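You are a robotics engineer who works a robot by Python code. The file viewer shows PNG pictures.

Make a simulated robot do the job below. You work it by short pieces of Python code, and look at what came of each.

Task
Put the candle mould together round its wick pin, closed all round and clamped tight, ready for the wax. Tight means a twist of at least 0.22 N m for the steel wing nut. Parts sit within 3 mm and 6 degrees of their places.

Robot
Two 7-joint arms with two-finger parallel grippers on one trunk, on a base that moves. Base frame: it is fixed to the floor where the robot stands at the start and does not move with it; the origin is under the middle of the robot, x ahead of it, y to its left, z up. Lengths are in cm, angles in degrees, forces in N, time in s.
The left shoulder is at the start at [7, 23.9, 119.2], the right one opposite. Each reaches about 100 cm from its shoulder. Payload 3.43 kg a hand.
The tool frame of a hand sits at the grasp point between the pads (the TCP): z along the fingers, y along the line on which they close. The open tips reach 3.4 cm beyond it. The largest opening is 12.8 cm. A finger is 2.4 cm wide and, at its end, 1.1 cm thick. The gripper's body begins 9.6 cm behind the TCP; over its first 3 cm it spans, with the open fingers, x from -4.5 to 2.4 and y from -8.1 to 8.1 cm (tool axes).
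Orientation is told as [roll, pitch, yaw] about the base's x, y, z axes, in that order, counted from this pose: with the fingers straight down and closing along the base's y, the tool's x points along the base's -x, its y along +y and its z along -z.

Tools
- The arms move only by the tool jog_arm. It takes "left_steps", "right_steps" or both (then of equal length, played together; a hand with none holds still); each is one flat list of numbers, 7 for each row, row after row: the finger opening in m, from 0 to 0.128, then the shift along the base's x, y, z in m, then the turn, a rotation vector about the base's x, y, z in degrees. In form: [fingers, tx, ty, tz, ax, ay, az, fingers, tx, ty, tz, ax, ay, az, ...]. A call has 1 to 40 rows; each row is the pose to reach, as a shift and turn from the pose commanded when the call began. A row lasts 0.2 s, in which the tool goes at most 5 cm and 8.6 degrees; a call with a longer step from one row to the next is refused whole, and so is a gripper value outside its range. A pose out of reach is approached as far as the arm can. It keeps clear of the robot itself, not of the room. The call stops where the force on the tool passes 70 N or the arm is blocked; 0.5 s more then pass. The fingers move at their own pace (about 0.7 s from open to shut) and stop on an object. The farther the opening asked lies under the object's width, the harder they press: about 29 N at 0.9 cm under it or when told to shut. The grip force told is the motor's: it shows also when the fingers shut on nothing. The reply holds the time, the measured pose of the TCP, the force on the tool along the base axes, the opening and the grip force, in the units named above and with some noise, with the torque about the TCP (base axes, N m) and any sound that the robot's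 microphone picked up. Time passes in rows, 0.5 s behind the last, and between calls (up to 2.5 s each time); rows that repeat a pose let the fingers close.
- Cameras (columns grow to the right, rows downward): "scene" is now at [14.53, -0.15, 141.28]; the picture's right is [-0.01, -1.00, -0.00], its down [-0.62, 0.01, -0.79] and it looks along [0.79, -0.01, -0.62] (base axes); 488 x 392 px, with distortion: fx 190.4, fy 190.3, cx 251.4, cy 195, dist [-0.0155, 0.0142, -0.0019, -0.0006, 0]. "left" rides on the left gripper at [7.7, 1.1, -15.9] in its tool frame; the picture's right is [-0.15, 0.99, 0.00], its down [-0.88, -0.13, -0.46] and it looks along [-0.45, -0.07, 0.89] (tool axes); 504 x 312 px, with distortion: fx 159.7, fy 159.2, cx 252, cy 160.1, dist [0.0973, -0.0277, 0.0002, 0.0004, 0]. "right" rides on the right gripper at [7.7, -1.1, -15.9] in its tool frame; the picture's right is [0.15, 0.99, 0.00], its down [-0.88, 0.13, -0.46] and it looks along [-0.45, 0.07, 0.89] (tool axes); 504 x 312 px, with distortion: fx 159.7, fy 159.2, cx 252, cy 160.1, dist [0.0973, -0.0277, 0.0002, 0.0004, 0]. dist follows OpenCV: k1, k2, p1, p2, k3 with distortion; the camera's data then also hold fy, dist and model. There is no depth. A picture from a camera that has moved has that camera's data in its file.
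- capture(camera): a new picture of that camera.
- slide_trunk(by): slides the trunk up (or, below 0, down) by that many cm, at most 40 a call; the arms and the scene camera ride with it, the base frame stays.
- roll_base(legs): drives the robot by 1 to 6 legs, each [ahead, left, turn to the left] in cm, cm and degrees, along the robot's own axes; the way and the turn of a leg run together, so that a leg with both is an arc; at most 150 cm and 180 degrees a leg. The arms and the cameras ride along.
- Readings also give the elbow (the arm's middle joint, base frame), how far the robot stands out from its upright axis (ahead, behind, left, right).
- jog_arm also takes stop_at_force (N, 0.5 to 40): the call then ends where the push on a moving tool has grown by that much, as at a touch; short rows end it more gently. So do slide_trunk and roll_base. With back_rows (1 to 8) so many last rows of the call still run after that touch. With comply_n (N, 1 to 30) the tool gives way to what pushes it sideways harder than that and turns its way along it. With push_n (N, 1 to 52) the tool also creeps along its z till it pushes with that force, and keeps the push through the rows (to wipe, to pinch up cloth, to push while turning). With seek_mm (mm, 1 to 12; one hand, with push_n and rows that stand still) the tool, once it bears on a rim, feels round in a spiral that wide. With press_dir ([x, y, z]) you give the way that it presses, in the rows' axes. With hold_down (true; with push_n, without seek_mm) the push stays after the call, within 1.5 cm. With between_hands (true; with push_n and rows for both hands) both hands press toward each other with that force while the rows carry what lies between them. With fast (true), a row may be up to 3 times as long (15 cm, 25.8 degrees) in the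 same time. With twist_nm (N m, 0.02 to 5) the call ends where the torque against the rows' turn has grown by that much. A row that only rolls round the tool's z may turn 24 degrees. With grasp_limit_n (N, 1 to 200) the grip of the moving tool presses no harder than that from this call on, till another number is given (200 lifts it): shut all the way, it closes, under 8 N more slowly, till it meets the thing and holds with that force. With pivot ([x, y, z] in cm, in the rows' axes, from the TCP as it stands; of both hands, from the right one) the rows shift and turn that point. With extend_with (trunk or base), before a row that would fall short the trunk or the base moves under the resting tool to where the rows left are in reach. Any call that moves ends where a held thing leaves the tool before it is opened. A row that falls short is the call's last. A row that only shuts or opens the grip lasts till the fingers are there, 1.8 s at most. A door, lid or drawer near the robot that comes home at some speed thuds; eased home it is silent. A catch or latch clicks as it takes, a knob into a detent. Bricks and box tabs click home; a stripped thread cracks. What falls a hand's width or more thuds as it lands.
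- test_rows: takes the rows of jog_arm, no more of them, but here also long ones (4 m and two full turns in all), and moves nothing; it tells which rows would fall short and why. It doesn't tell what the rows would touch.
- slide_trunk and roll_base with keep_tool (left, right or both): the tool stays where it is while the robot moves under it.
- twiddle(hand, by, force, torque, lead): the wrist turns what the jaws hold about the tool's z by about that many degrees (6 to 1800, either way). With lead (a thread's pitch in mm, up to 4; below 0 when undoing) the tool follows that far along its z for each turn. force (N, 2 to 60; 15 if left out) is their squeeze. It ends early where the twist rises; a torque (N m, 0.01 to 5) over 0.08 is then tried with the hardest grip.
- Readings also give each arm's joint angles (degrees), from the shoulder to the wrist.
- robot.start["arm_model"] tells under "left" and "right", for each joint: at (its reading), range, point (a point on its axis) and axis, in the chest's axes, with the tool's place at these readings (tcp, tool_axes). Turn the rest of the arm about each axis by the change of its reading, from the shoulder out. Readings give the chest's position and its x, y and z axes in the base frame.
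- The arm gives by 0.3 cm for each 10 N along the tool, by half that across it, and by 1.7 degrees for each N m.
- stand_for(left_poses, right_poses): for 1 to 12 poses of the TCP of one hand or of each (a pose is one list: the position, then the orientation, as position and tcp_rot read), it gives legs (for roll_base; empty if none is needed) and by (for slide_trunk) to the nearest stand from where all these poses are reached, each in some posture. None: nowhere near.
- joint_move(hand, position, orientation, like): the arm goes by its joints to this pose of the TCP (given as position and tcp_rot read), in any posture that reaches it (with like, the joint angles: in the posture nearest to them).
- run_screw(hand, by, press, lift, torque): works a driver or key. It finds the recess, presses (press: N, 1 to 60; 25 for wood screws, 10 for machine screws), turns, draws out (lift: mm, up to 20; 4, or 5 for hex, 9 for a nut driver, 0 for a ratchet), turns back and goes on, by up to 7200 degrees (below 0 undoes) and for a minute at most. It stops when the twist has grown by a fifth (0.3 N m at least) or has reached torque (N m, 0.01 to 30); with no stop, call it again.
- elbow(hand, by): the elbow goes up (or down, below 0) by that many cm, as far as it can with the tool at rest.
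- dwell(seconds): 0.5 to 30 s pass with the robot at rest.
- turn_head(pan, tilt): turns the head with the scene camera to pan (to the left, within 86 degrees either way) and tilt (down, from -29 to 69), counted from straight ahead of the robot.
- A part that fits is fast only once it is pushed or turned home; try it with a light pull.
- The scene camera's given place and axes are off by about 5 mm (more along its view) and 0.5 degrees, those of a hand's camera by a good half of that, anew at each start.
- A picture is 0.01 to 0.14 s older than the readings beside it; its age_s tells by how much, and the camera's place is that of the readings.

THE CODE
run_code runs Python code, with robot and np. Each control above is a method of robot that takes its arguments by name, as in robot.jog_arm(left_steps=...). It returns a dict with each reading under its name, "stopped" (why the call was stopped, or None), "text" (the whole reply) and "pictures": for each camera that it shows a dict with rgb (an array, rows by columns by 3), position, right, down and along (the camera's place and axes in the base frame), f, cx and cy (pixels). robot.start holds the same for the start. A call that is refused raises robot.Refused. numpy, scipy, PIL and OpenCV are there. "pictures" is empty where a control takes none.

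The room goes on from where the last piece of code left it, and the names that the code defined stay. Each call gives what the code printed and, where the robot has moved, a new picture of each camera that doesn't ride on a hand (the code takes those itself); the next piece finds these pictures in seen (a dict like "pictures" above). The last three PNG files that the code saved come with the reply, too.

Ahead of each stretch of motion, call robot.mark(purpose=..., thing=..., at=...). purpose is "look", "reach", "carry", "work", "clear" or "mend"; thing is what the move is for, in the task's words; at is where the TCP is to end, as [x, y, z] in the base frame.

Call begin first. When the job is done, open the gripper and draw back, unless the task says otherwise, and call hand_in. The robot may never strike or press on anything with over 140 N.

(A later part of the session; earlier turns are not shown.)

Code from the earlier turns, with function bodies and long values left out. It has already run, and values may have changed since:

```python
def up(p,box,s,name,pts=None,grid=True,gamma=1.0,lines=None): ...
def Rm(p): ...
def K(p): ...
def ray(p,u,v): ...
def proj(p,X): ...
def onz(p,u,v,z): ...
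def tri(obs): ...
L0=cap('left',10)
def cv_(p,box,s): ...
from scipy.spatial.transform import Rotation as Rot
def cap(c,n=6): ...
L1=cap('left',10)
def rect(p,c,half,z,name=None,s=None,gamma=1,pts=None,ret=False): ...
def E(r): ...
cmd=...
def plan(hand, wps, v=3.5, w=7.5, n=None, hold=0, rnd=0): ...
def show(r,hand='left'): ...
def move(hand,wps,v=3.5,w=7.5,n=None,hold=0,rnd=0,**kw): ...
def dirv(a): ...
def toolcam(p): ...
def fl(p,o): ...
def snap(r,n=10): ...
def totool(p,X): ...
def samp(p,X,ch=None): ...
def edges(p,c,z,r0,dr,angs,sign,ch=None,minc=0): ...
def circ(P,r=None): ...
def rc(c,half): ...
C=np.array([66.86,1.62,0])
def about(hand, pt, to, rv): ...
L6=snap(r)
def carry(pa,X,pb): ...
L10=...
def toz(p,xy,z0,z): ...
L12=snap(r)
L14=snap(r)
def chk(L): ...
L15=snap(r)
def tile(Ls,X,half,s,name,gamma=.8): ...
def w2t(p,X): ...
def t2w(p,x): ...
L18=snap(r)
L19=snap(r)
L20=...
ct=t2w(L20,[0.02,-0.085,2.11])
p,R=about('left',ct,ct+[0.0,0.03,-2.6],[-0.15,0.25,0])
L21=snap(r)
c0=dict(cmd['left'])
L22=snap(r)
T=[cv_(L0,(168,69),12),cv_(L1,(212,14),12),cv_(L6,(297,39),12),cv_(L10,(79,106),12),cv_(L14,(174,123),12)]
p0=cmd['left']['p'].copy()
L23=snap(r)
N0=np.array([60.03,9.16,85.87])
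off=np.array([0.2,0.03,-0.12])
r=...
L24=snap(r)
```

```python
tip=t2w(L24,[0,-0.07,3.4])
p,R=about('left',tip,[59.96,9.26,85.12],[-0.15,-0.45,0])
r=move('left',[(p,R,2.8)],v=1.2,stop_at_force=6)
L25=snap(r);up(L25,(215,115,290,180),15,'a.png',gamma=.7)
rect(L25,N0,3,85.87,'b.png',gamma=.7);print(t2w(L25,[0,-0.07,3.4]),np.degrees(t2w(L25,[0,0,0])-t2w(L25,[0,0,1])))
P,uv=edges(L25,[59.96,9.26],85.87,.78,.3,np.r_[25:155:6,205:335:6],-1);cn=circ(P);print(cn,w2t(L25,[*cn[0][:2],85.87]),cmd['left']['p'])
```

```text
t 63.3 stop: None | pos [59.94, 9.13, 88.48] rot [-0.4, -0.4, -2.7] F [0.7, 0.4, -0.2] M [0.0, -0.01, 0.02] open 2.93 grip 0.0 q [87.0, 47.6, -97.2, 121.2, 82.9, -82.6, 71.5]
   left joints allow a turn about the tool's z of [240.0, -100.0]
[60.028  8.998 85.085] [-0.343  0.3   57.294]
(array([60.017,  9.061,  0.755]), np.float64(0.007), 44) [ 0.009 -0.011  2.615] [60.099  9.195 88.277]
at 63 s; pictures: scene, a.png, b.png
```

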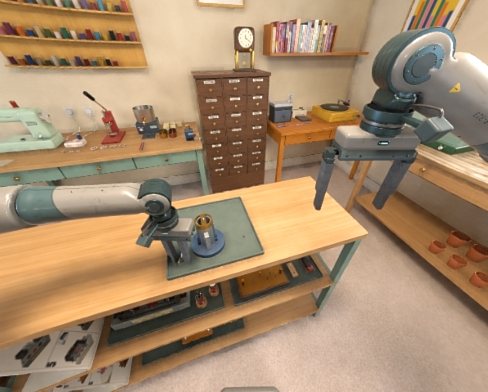

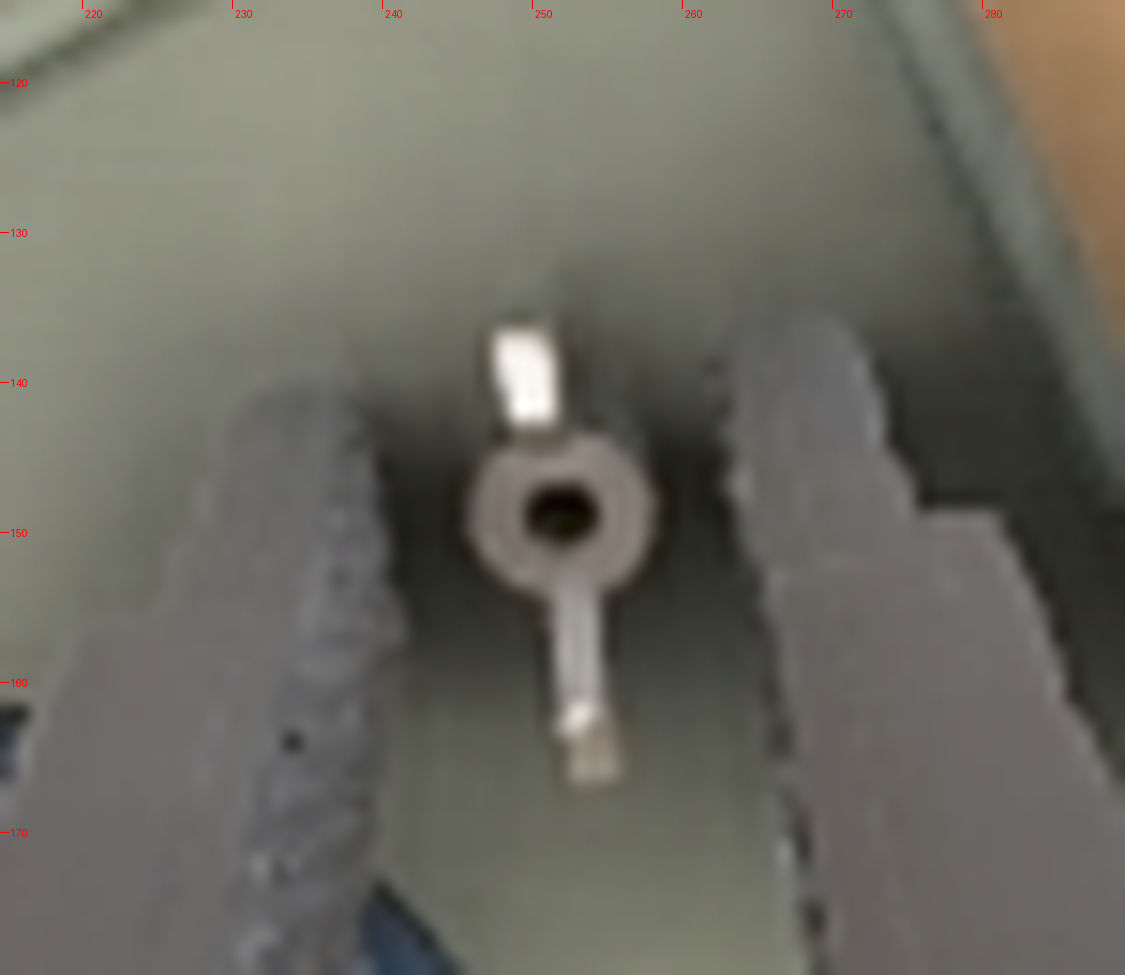

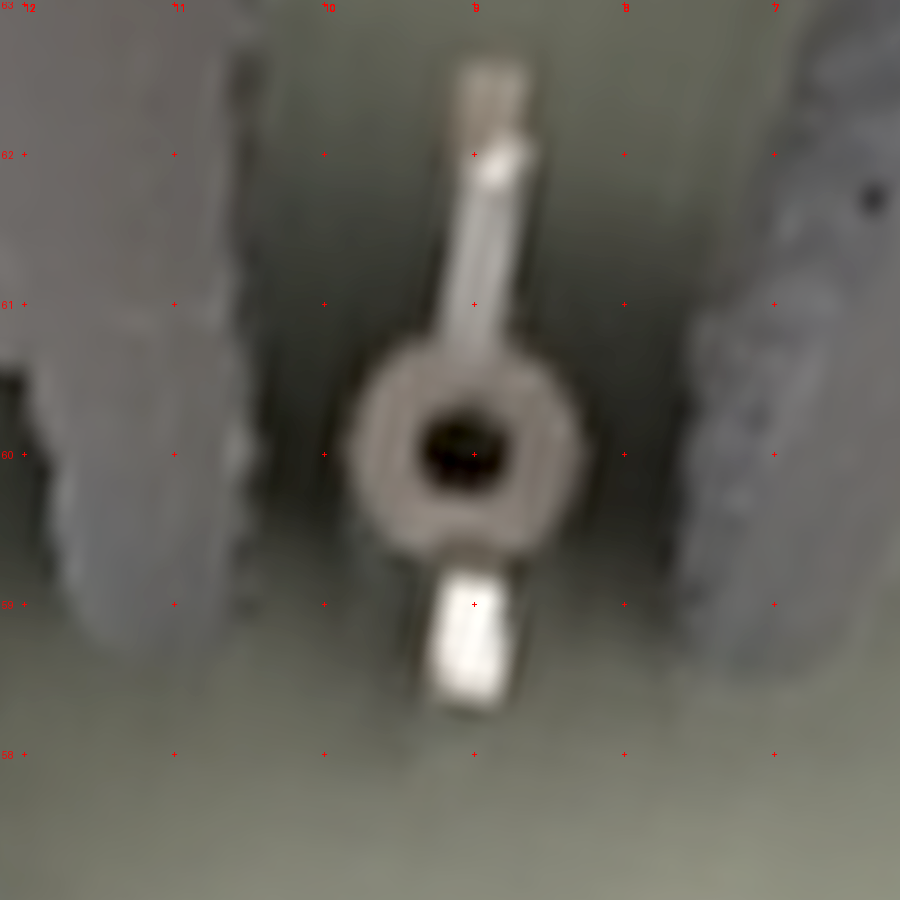

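```python
p,R=about('left',t2w(L25,[0,0,3]),t2w(L25,[0,0.04,3]),[0.15,0.2,0])
r=move('left',[(p,R,0.4)],n=3,hold=3)
L26=snap(r);up(L26,(215,115,290,180),15,'a.png',gamma=.7)
if 1.3<r['left_opening']<1.9:
    p0=cmd['left']['p'].copy();zN=p0[2]
    robot.mark(purpose='carry',thing='wing nut',at=[66.85,1.55,101.4])
    r=move('left',[(p0+[0,0,3],None,None),(p0+[1.0,-1.0,14.2],[0,0,55],None),([67.02,1.56,zN+15],[0,0,85],None)],v=2.5,w=8,rnd=.7,hold=2)
    L27=snap(r);up(L27,(215,105,290,175),15,'b.png',gamma=.7);print(L27['position'])
    rect(L27,C,4,96.8,'c.png',gamma=.7)
```

```text
t 64.6 stop: None | pos [59.94, 9.13, 88.47] rot [0.1, -0.2, -2.6] F [0.0, -0.2, 0.4] M [0.02, 0.01, 0.04] open 1.39 grip 27.1 q [87.1, 47.4, -97.3, 121.1, 82.9, -82.9, 71.6]
   left_mean force [0.41, -0.25, -0.01]
   right_mean force [0.29, 0.1, 0.11]
   left joints allow a turn about the tool's z of [240.0, -100.0]
t 68.3 stop: None | pos [66.8, 1.4, 103.52] rot [0.3, -0.2, 85.0] F [-1.1, 0.1, 0.3] M [0.0, -0.02, -0.02] open 1.37 grip 26.6 q [102.5, 33.7, -93.8, 105.1, 100.8, -90.6, 156.0]
   left_mean force [0.09, -0.53, -0.3]
   right_mean force [-0.41, -0.37, 0.05]
   left joints allow a turn about the tool's z of [330.0, -20.0]
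[ 65.04  -6.38 119.18]
at 68 s; pictures: scene, a.png, b.png, c.png
```

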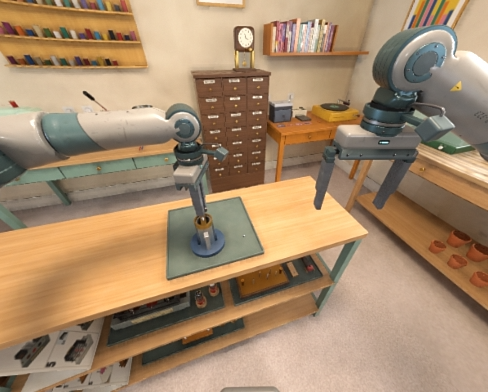

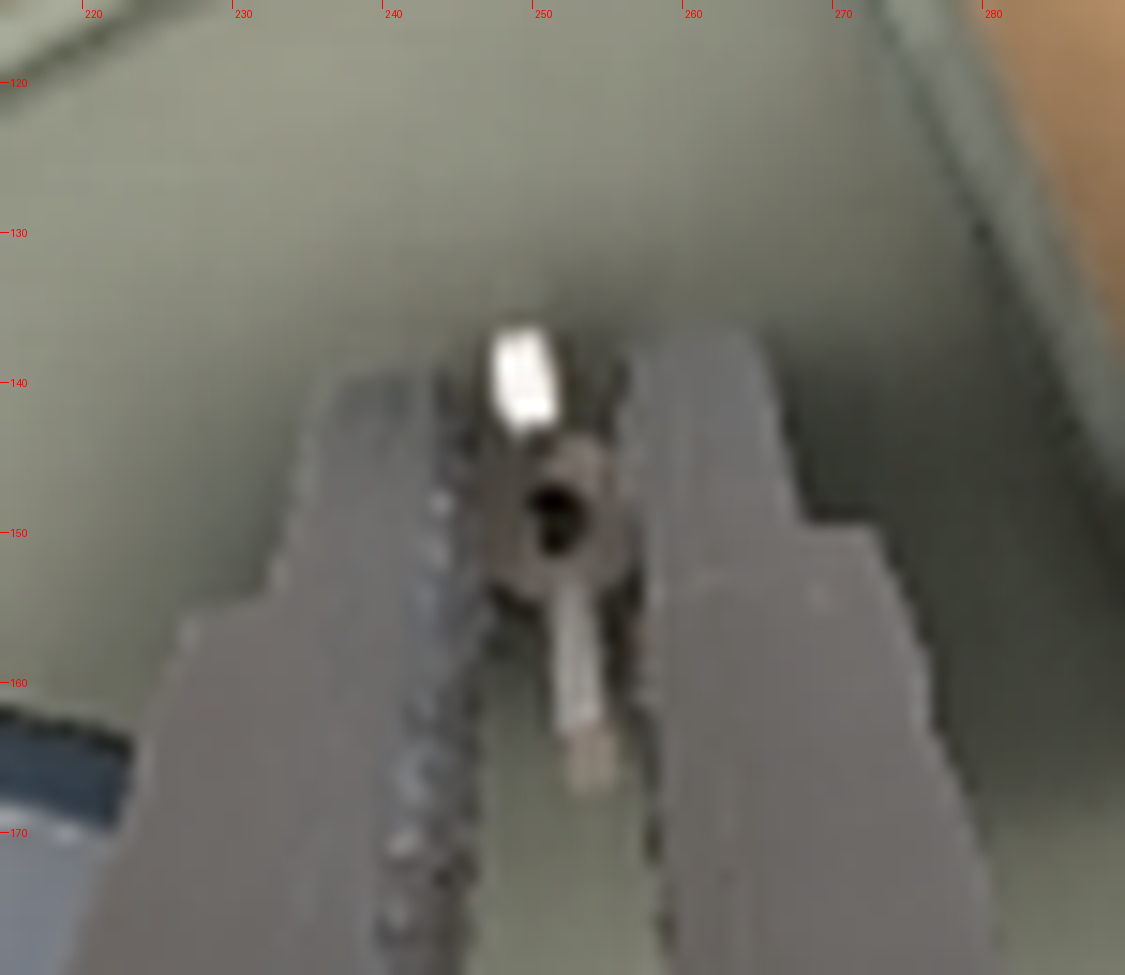

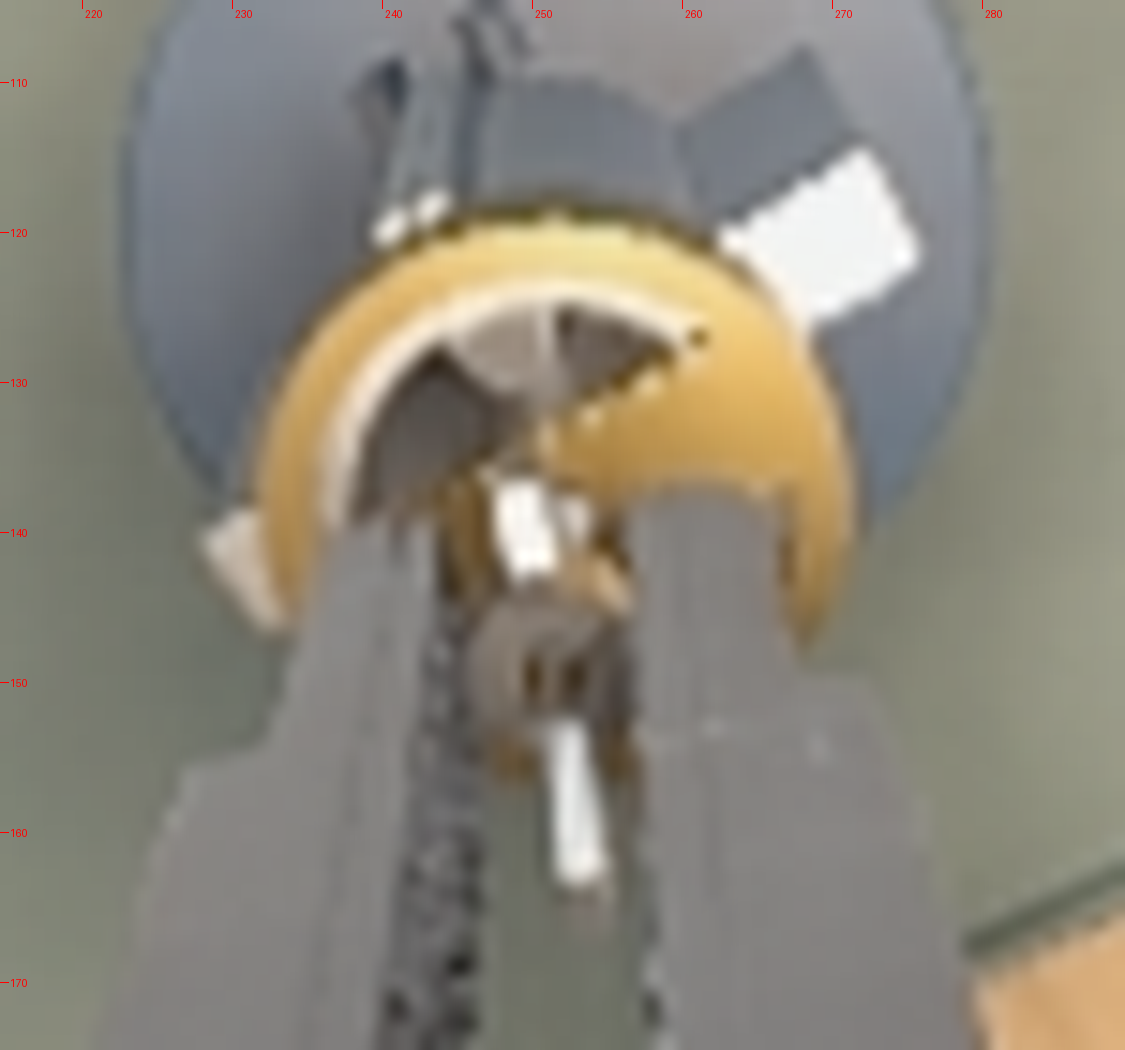

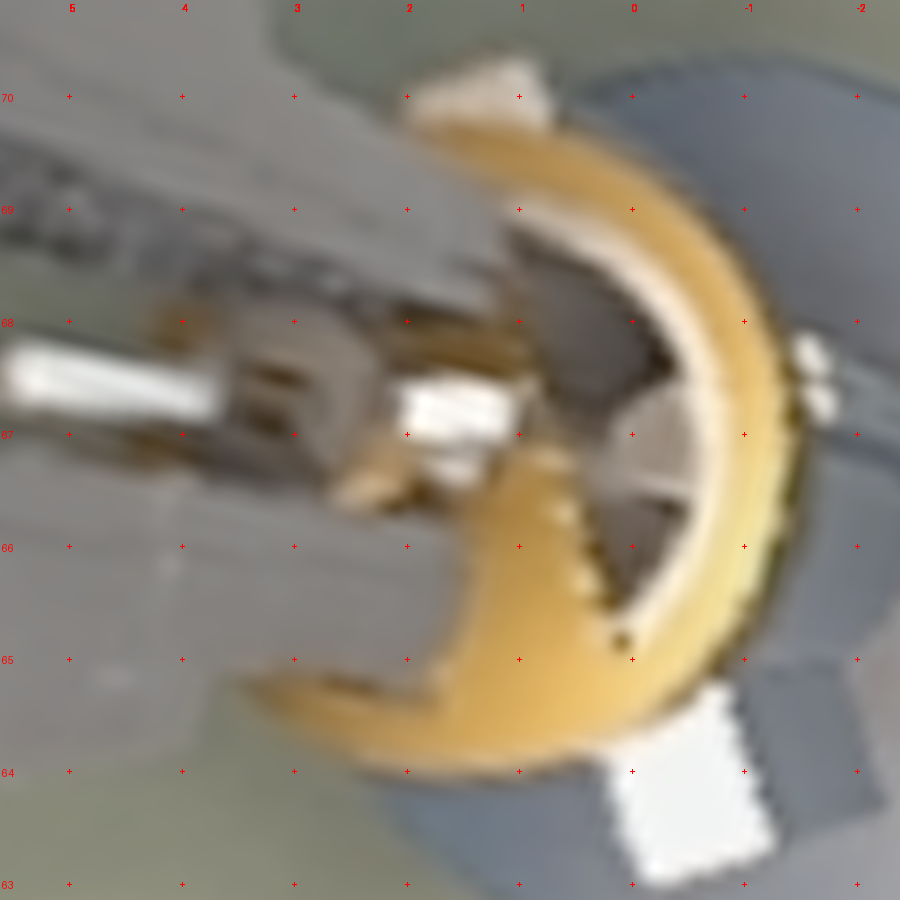

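```python
def capfit(L,psi,z=96.8):
    an=np.r_[-95:96:4]+psi+180
    P,uv=edges(L,C,z,2.92,.4,an,-1,[1,0,-.6]);a=circ(P);b=circ(P,2.92)
    P,uv=edges(L,C,86.45,5.9,.5,np.r_[-80:81:4]+psi+180,-1,[-1,0,1]);c=circ(P)
    return a,b,c
print(*capfit(L27,85),sep='\n');print(*capfit(L23,-73),sep='\n')
a23=cv_(L23,(190,85),9);print('pin',onz(*a23(551,596),97.7),L23['position'])
print('nut top',t2w(L27,[0,-0.06,2.615]),'bottom',t2w(L27,[0,-0.06,3.6]),np.degrees(t2w(L27,[0,0,0])-t2w(L27,[0,0,1])),cmd['left']['p'])
k=capfit(L23,-73)[1][0]
up(L23,(240,138,264,162),36,'a.png',pts=proj(L23,[[*k,96.8],[*k,97.87]]))
```

```text
(array([66.92 ,  1.59 ,  2.948]), np.float64(0.014), 48)
(array([66.911,  1.555]), np.float64(0.015), 48)
(array([66.799,  1.406,  5.913]), np.float64(0.014), 41)
(array([66.828,  1.694,  2.777]), np.float64(0.04), 48)
(array([66.862,  1.523]), np.float64(0.046), 48)
(array([66.744,  1.722,  5.891]), np.float64(0.015), 41)
pin [66.756  1.802 97.7  ] [ 65.82   9.34 114.79]
nut top [ 66.859   1.37  100.815] bottom [66.855  1.375 99.83 ] [ 0.216 -0.272 57.295] [ 67.02    1.56  103.277]
at 68 s; pictures: a.png
```

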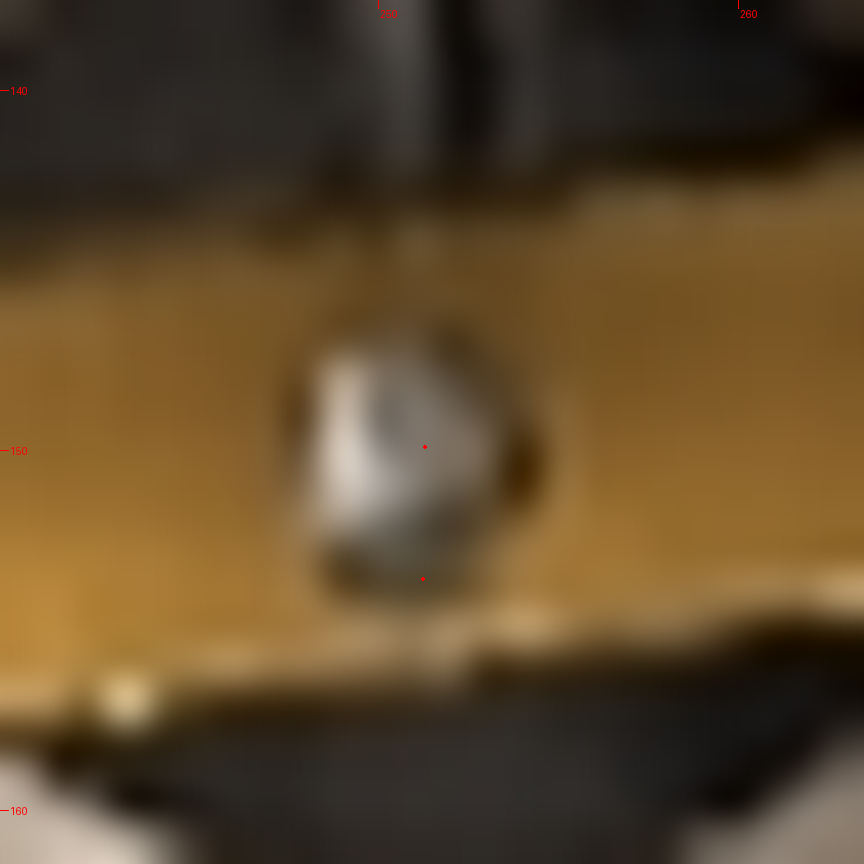

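```python
print(proj(L27,[66.84,1.5,97.5]))
nb=t2w(L27,[0,-0.06,3.6])
p,R=about('left',nb,[66.84,1.49,98.25],[-0.15,0,0])
r=move('left',[(p,R,None)],v=0.6,hold=2)
L28=snap(r);up(L28,(215,105,290,175),15,'a.png',gamma=.7);print(L28['position'])
print(*capfit(L28,85,97.0),sep='\n')
print('bottom',t2w(L28,[0,-0.06,3.6]),np.degrees(t2w(L28,[0,0,0])-t2w(L28,[0,0,1])),cmd['left']['p'])
k=capfit(L28,85,97.0)[0][0];print(w2t(L28,[*k[:2],97.0]))
R2=cap('right',8);S2=cap('scene',8);tile([R2,S2],[66.85,1.5,98],24,14,'b.png')
```

```text
[[251.831 140.545]]
t 69.6 stop: None | pos [66.79, 1.56, 102.1] rot [0.2, -0.2, 84.9] F [0.2, 0.1, -0.7] M [-0.01, 0.01, 0.02] open 1.37 grip 26.8 q [101.2, 34.1, -94.4, 105.8, 99.3, -89.6, 156.2]
   left_mean force [0.26, -0.17, -0.63]
   right_mean force [-0.06, -0.25, 0.39]
   left joints allow a turn about the tool's z of [320.0, -20.0]
[ 65.14  -6.07 117.67]
(array([67.052,  1.557,  2.897]), np.float64(0.017), 48)
(array([67.059,  1.585]), np.float64(0.022), 48)
(array([66.964,  1.473,  5.934]), np.float64(0.014), 41)
bottom [66.954  1.63  98.298] [ 0.196 -0.104 57.295] [ 67.005   1.684 101.697]
[ 0.066 -0.169  4.897]
(np.int64(375), np.int64(162)) (np.int64(180), np.int64(192))
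at 70 s; pictures: scene, a.png, b.png
```

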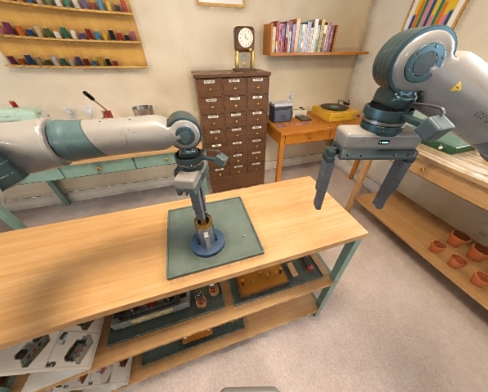

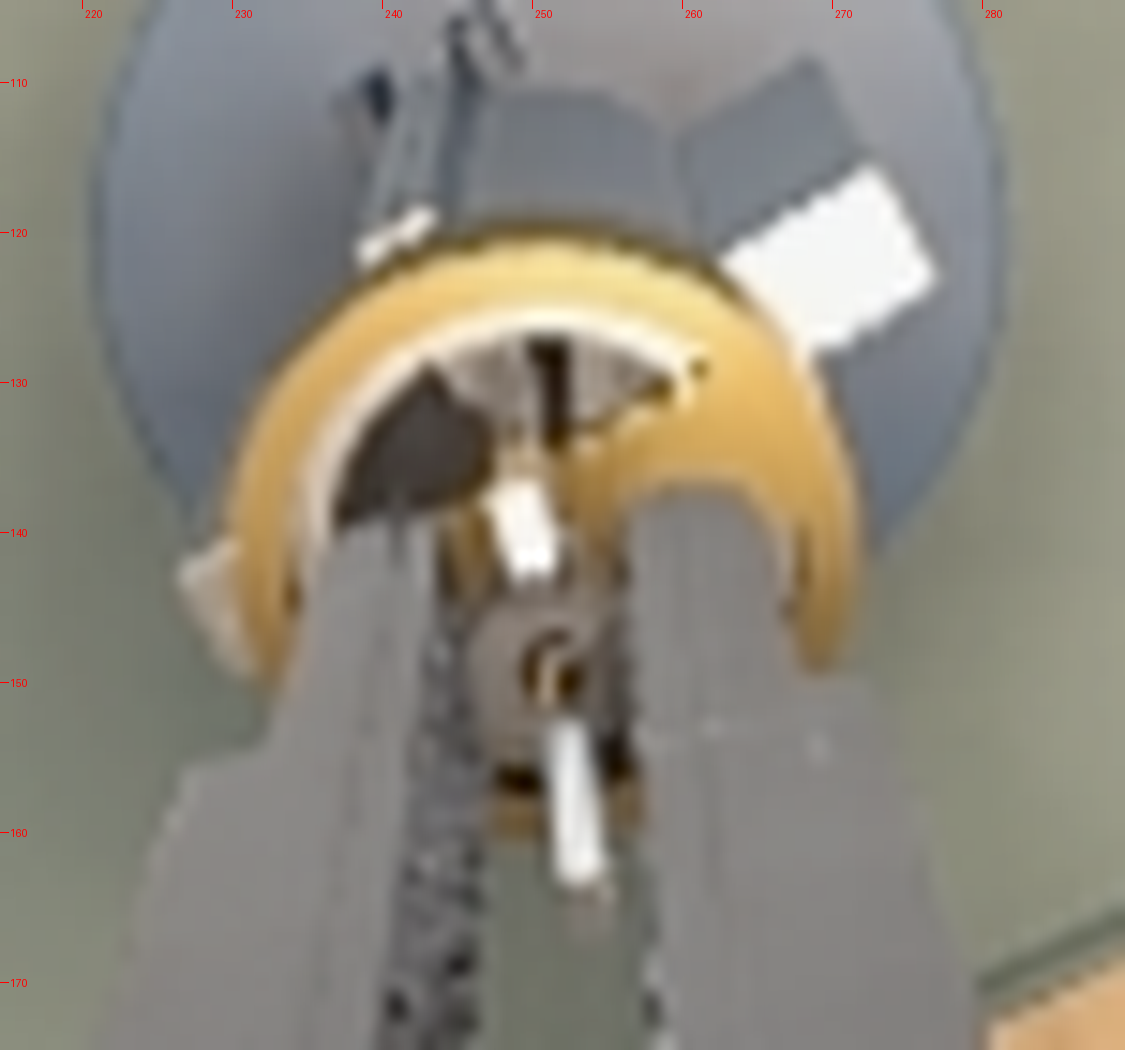

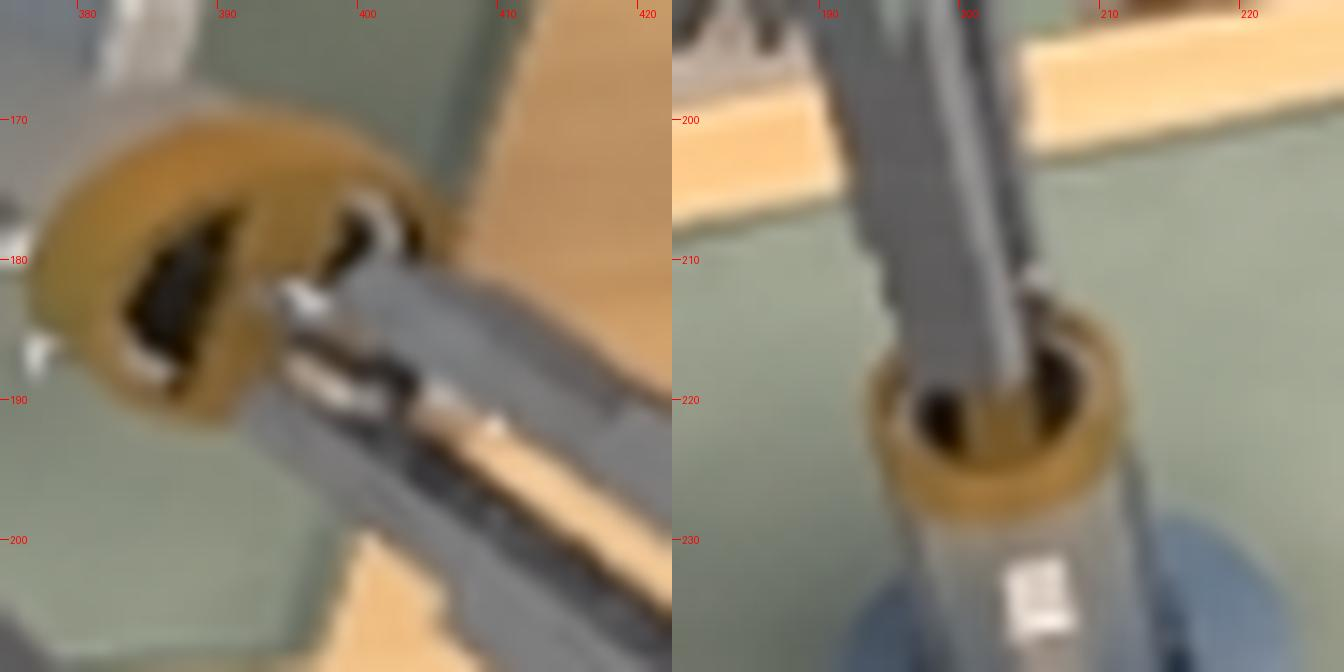

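```python
c0=dict(cmd['left'])
r=move('left',[(c0['p']+[0.04,-0.035,-0.2],None,None),(c0['p']+[0.04,-0.035,-1.1],None,None)],n=11,hold=3,stop_at_force=3)
L29=snap(r);up(L29,(215,105,290,175),15,'a.png',gamma=.7);print(L29['position'])
print(*capfit(L29,85,97.0),sep='\n')
print('bottom',t2w(L29,[0,-0.06,3.6]))
AM=robot.start['arm_model']
def fk(r,hand='left'):
    m=AM[hand];q=np.array(r[hand+'_joint angles'])-m['at'];p=np.array(m['tcp']);A=np.array(m['tool_axes'])
    for i in range(6,-1,-1):
        ax=np.array(m['axis'][i]);D=Rot.from_rotvec(ax/np.linalg.norm(ax)*q[i],degrees=True);p=m['point'][i]+D.apply(p-m['point'][i]);A=D.apply(A)
    return p
for L in (L19,L22,L23,L26,L27,L28,L29): print(fk(L['r']),L['r']['chest position'],L['r']['trunk travel left (down, up)'],L['cmd']['p'])
```

```text
t 72.5 stop: stopped in row 12 (left hand): the force on the tool changed by as much as was asked; the commanded pose now lies on the row's line, as far along as the tool got | pos [66.87, 1.53, 101.0] rot [0.3, -0.2, 84.9] F [0.2, 0.9, -0.6] M [0.0, 0.05, -0.03] open 1.37 grip 27.0 q [100.4, 34.0, -94.6, 105.9, 98.6, -89.1, 156.3]
   left joints allow a turn about the tool's z of [320.0, -20.0]
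   stopped in row 12 (left hand) the force on the tool changed by as much as was asked; the commanded pose now lies on the row's line, as far along as the tool got
[ 65.14  -6.2  116.7 ]
(array([66.974,  1.455,  2.882]), np.float64(0.016), 48)
(array([66.992,  1.5  ]), np.float64(0.026), 48)
(array([66.882,  1.38 ,  5.899]), np.float64(0.012), 41)
bottom [66.913  1.529 97.336]
[ 70.867  24.031 -29.343] [9.32, -12.91, 118.58] [-66.6, 27.4] [80.728 11.172 88.4  ]
[ 57.165  14.528 -19.077] [9.29, -12.93, 118.59] [-66.6, 27.4] [66.97  1.52 99.06]
[ 57.196  14.424 -19.005] [9.29, -12.94, 118.6] [-66.6, 27.4] [67.059  1.635 98.748]
[ 50.326  22.116 -29.849] [9.34, -13.03, 118.6] [-66.6, 27.4] [60.111  9.228 88.277]
[ 57.079  14.33  -14.597] [9.41, -13.0, 118.62] [-66.6, 27.4] [ 67.02    1.56  103.277]
[ 57.052  14.565 -16.179] [9.41, -12.99, 118.62] [-66.6, 27.4] [ 67.005   1.684 101.697]
[ 57.06   14.438 -17.023] [9.4, -12.98, 118.61] [-66.7, 27.3] [ 66.87   1.53 101.  ]
at 73 s; pictures: scene, a.png
```

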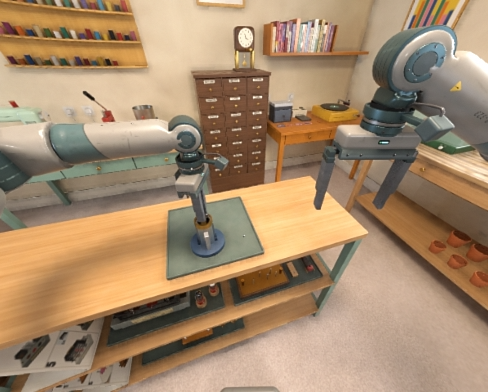

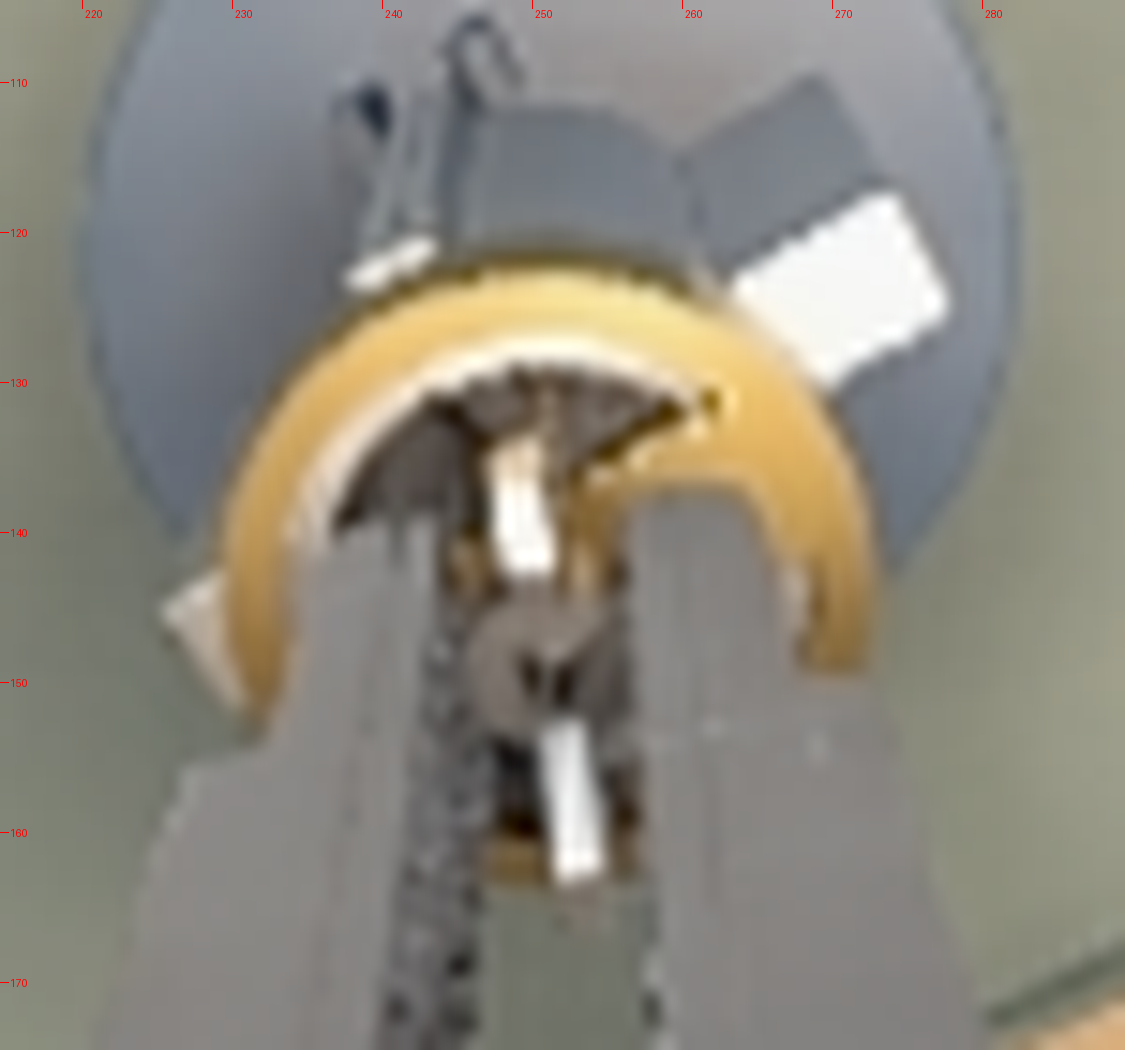

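```python
cmd['left']=dict(p=c0['p']+[0.04,-0.035,-0.95],R=c0['R'],o=0.4)
psi=85.0
def turnrows(a,o,step=20,d=(0,0,0)):
    n=int(np.ceil(abs(a)/step));return [[o/100,*(np.array(d)*i/n/100),0,0,a*i/n] for i in range(1,n+1)]
def flat(rows): return [float(x) for r_ in rows for x in r_]
def look(r,name=None):
    L=snap(r,6);ps=r['left_tcp_rot'][2]
    a,b,c=capfit(L,ps,96.85);print('cap',a[0],'tool',w2t(L,[*a[0][:2],96.85]),'base',c[0],'fk',fk(r),'cam z',L['position'][2])
    if name: up(L,(205,85,300,180),11,name,gamma=.7)
    return L
robot.mark(purpose='work',thing='wing nut',at=[66.87,1.53,100.4])
rows=turnrows(-180,0.4,15);rows+=[rows[-1]]*2
r=robot.jog_arm(left_steps=flat(rows),push_n=3,twist_nm=0.15);show(r);print(r['text'][-400:])
L30=look(r,'a.png')
```

```text
t 75.6 stop: None | pos [66.84, 1.58, 100.95] rot [0.3, 0.1, -95.2] F [-2.4, 0.8, 3.3] M [-0.02, -0.02, 0.04] open 1.37 grip 27.0 q [92.7, 34.3, -84.1, 106.5, 93.8, -96.3, -22.9]
   left_mean force [-1.19, 1.09, 2.69]
   right_mean force [0.1, 0.02, -0.15]
   left joints allow a turn about the tool's z of [140.0, -190.0]
0.2, -68.4, 115.5, -98.2]
right_elbow: [48.24, -64.88, 123.42]
left joints allow a turn about the tool's z of: [140.0, -190.0]
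trunk travel left (down, up): [-66.7, 27.3]
robot x, y, heading: [8.98, -12.9, 0.1]
stands out: [64.6, 29.9, 52.4, 60.1]
chest position: [9.36, -12.98, 118.62]
chest axes: [[1.0, 0.0011, -0.0038], [-0.0011, 1.0, 0.0002], [0.0038, -0.0002, 1.0]]
head pan, tilt: [-0.8, 38.0]
cap [66.768  1.475  2.901] tool [-0.015 -0.029  4.06 ] base [66.703  1.608  5.911] fk [ 57.045  14.504 -17.193] cam z 116.71
at 76 s; pictures: scene, a.png
```

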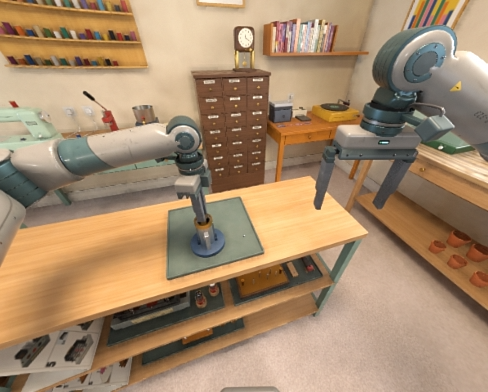

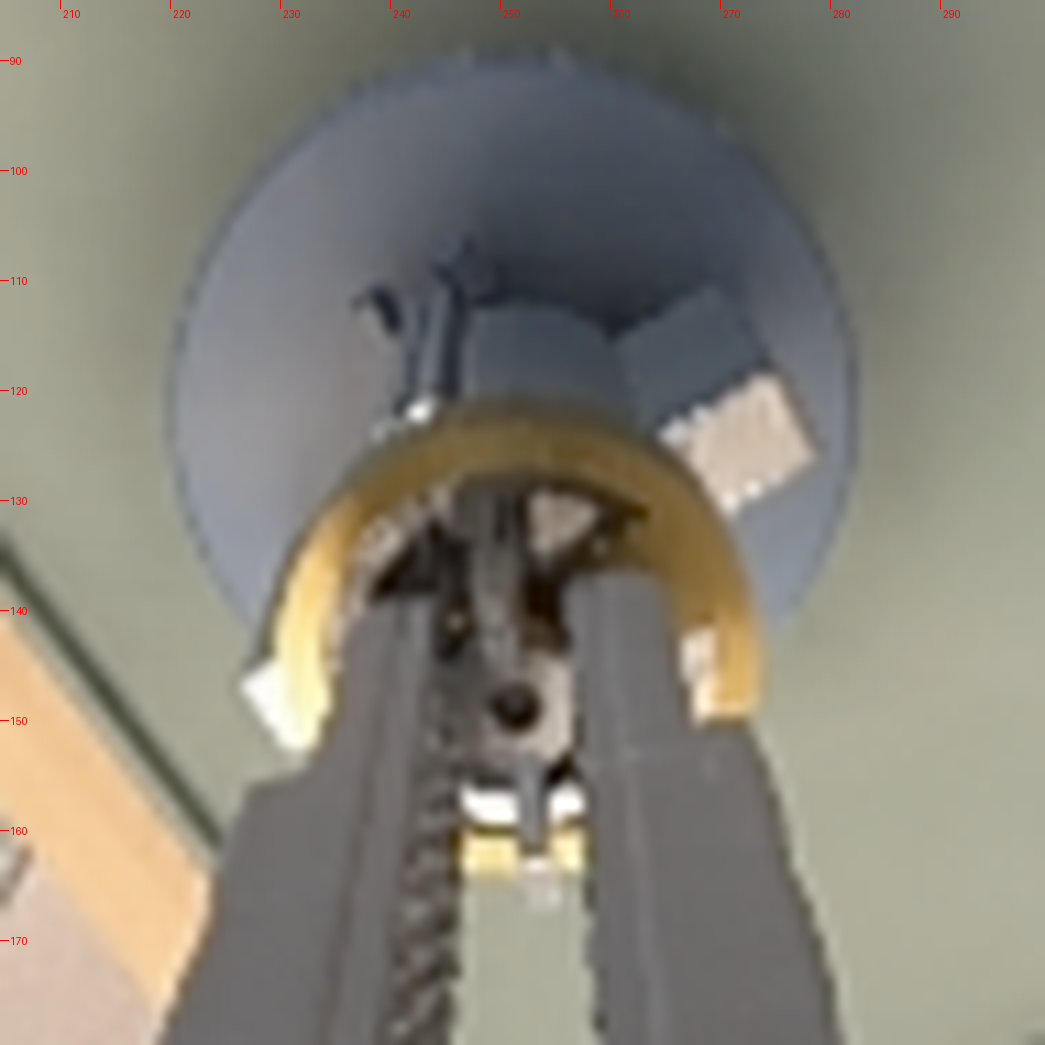

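```python
rows=turnrows(-135,0.4,17);rows+=[rows[-1]]*2
r=robot.jog_arm(left_steps=flat(rows),push_n=3,twist_nm=0.15);show(r)
L31=look(r,'a.png')
if r['stopped'] is None:
    rows=[[0.004,0,0,z/100,0,0,0] for z in (.08,.16,.24,.24,.24,.24)]
    r=robot.jog_arm(left_steps=flat(rows),stop_at_force=9);show(r)
    L32=look(r,'b.png')
```

```text
t 77.9 stop: None | pos [66.83, 1.62, 100.99] rot [0.3, -0.1, 129.8] F [-0.6, 1.2, 2.8] M [0.0, 0.04, 0.01] open 1.37 grip 26.5 q [89.0, 33.7, -78.9, 105.9, 92.2, -100.3, -157.9]
   left_mean force [-0.47, 1.72, 2.11]
   right_mean force [0.07, -0.13, 0.34]
   left joints allow a turn about the tool's z of [10.0, -330.0]
cap [66.938  1.475  2.862] tool [ 0.078 -0.106  4.083] base [66.909  1.43   5.942] fk [ 57.111  14.501 -17.166] cam z 116.72000000000001
t 79.2 stop: None | pos [66.83, 1.62, 100.99] rot [0.2, -0.2, 129.9] F [-0.4, 0.3, -2.6] M [0.03, -0.04, -0.1] open 1.37 grip 26.7 q [89.0, 33.7, -78.9, 106.0, 92.2, -100.4, -157.8]
   left_mean force [-1.04, 0.47, -2.63]
   right_mean force [-0.14, -0.23, -0.02]
   left joints allow a turn about the tool's z of [10.0, -330.0]
cap [66.879  1.532  2.928] tool [-0.003 -0.093  4.078] base [66.909  1.412  5.925] fk [ 57.051  14.521 -17.168] cam z 116.71
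at 79 s; pictures: scene, a.png, b.png
```

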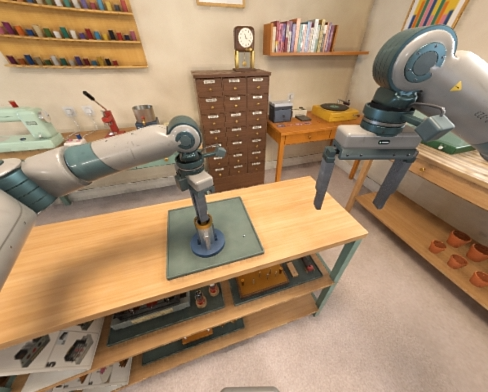

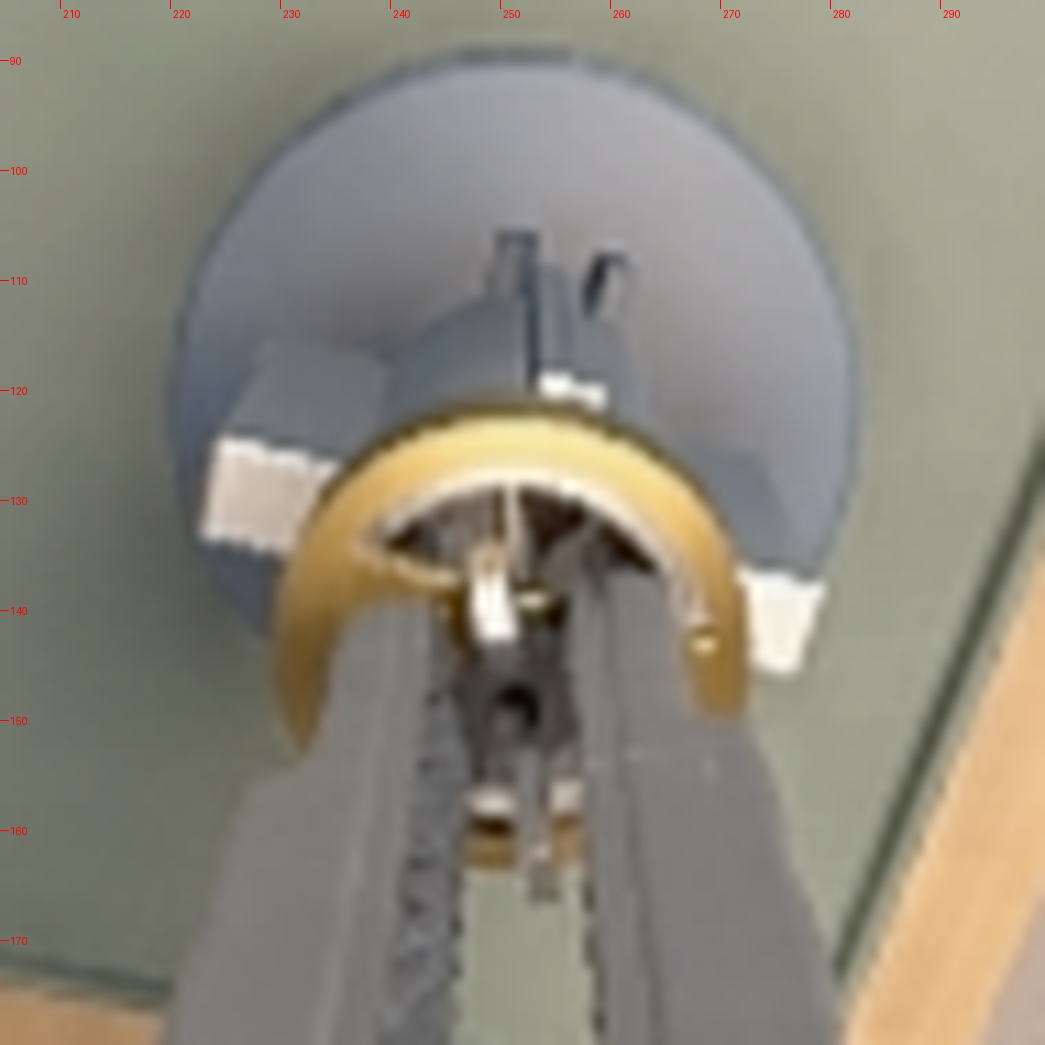

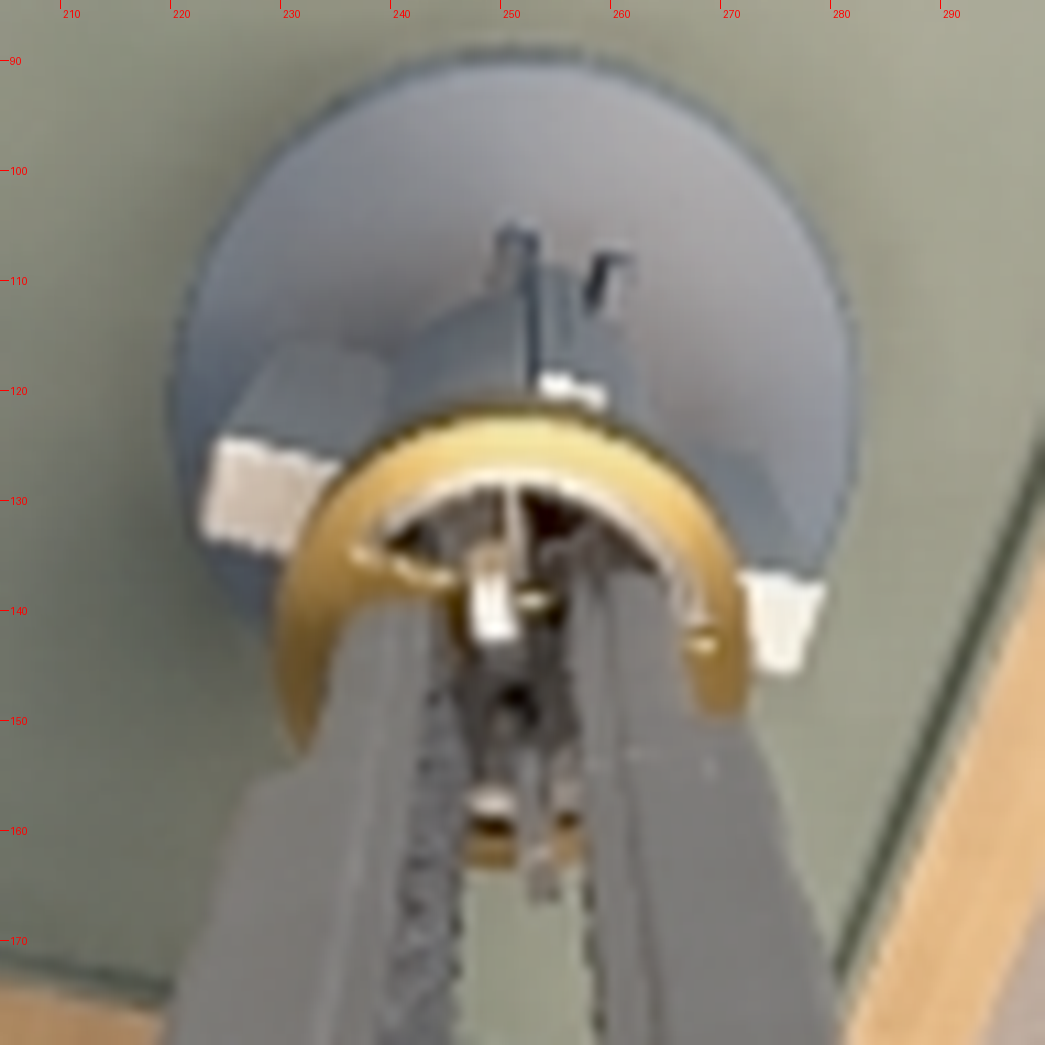

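```python
def regrip(dz=0,a=180,d=(0,0)):
    rows=[[0.052,0,0,0,0,0,0]]+turnrows(a,5.2,22.6,(d[0],d[1],dz));rows.append([0.004]+rows[-1][1:])
    r=robot.jog_arm(left_steps=flat(rows));return r
def stroke(a=-180,lead=0.1,tw=0.12):
    rows=turnrows(a,0.4,20,(0,0,lead*a/360));rows+=[rows[-1]]*2
    return robot.jog_arm(left_steps=flat(rows),twist_nm=tw)
r=regrip(-0.1,d=(-0.02,0.03));show(r);L33=look(r,'a.png')
if r['stopped'] is None and 1.25<r['left_opening']<1.6:
    r=stroke();show(r);L34=look(r,'b.png')
```

```text
t 82.2 stop: None | pos [66.79, 1.68, 100.96] rot [0.2, -0.1, -50.1] F [-1.5, -0.3, -0.2] M [-0.02, 0.0, -0.02] open 1.37 grip 25.5 q [90.9, 34.2, -81.5, 106.5, 92.8, -98.2, 22.4]
   left joints allow a turn about the tool's z of [190.0, -150.0]
cap [66.874  1.325  2.956] tool [-0.143 -0.023  4.128] base [66.675  1.451  5.943] fk [ 57.073  14.574 -17.136] cam z 116.73
t 84.8 stop: None | pos [66.92, 1.49, 101.02] rot [0.2, -0.2, 129.9] F [-0.8, 1.0, 0.8] M [0.01, 0.03, 0.01] open 1.37 grip 25.9 q [88.5, 33.6, -78.3, 105.9, 91.8, -100.8, -157.8]
   left_mean force [-0.24, 1.21, -0.34]
   right_mean force [0.2, -0.08, -0.13]
   left joints allow a turn about the tool's z of [10.0, -330.0]
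cap [66.873  1.549  2.893] tool [ 0.044 -0.082  4.028] base [66.861  1.476  5.918] fk [ 57.137  14.515 -17.231] cam z 116.64
at 85 s; pictures: scene, a.png, b.png
```

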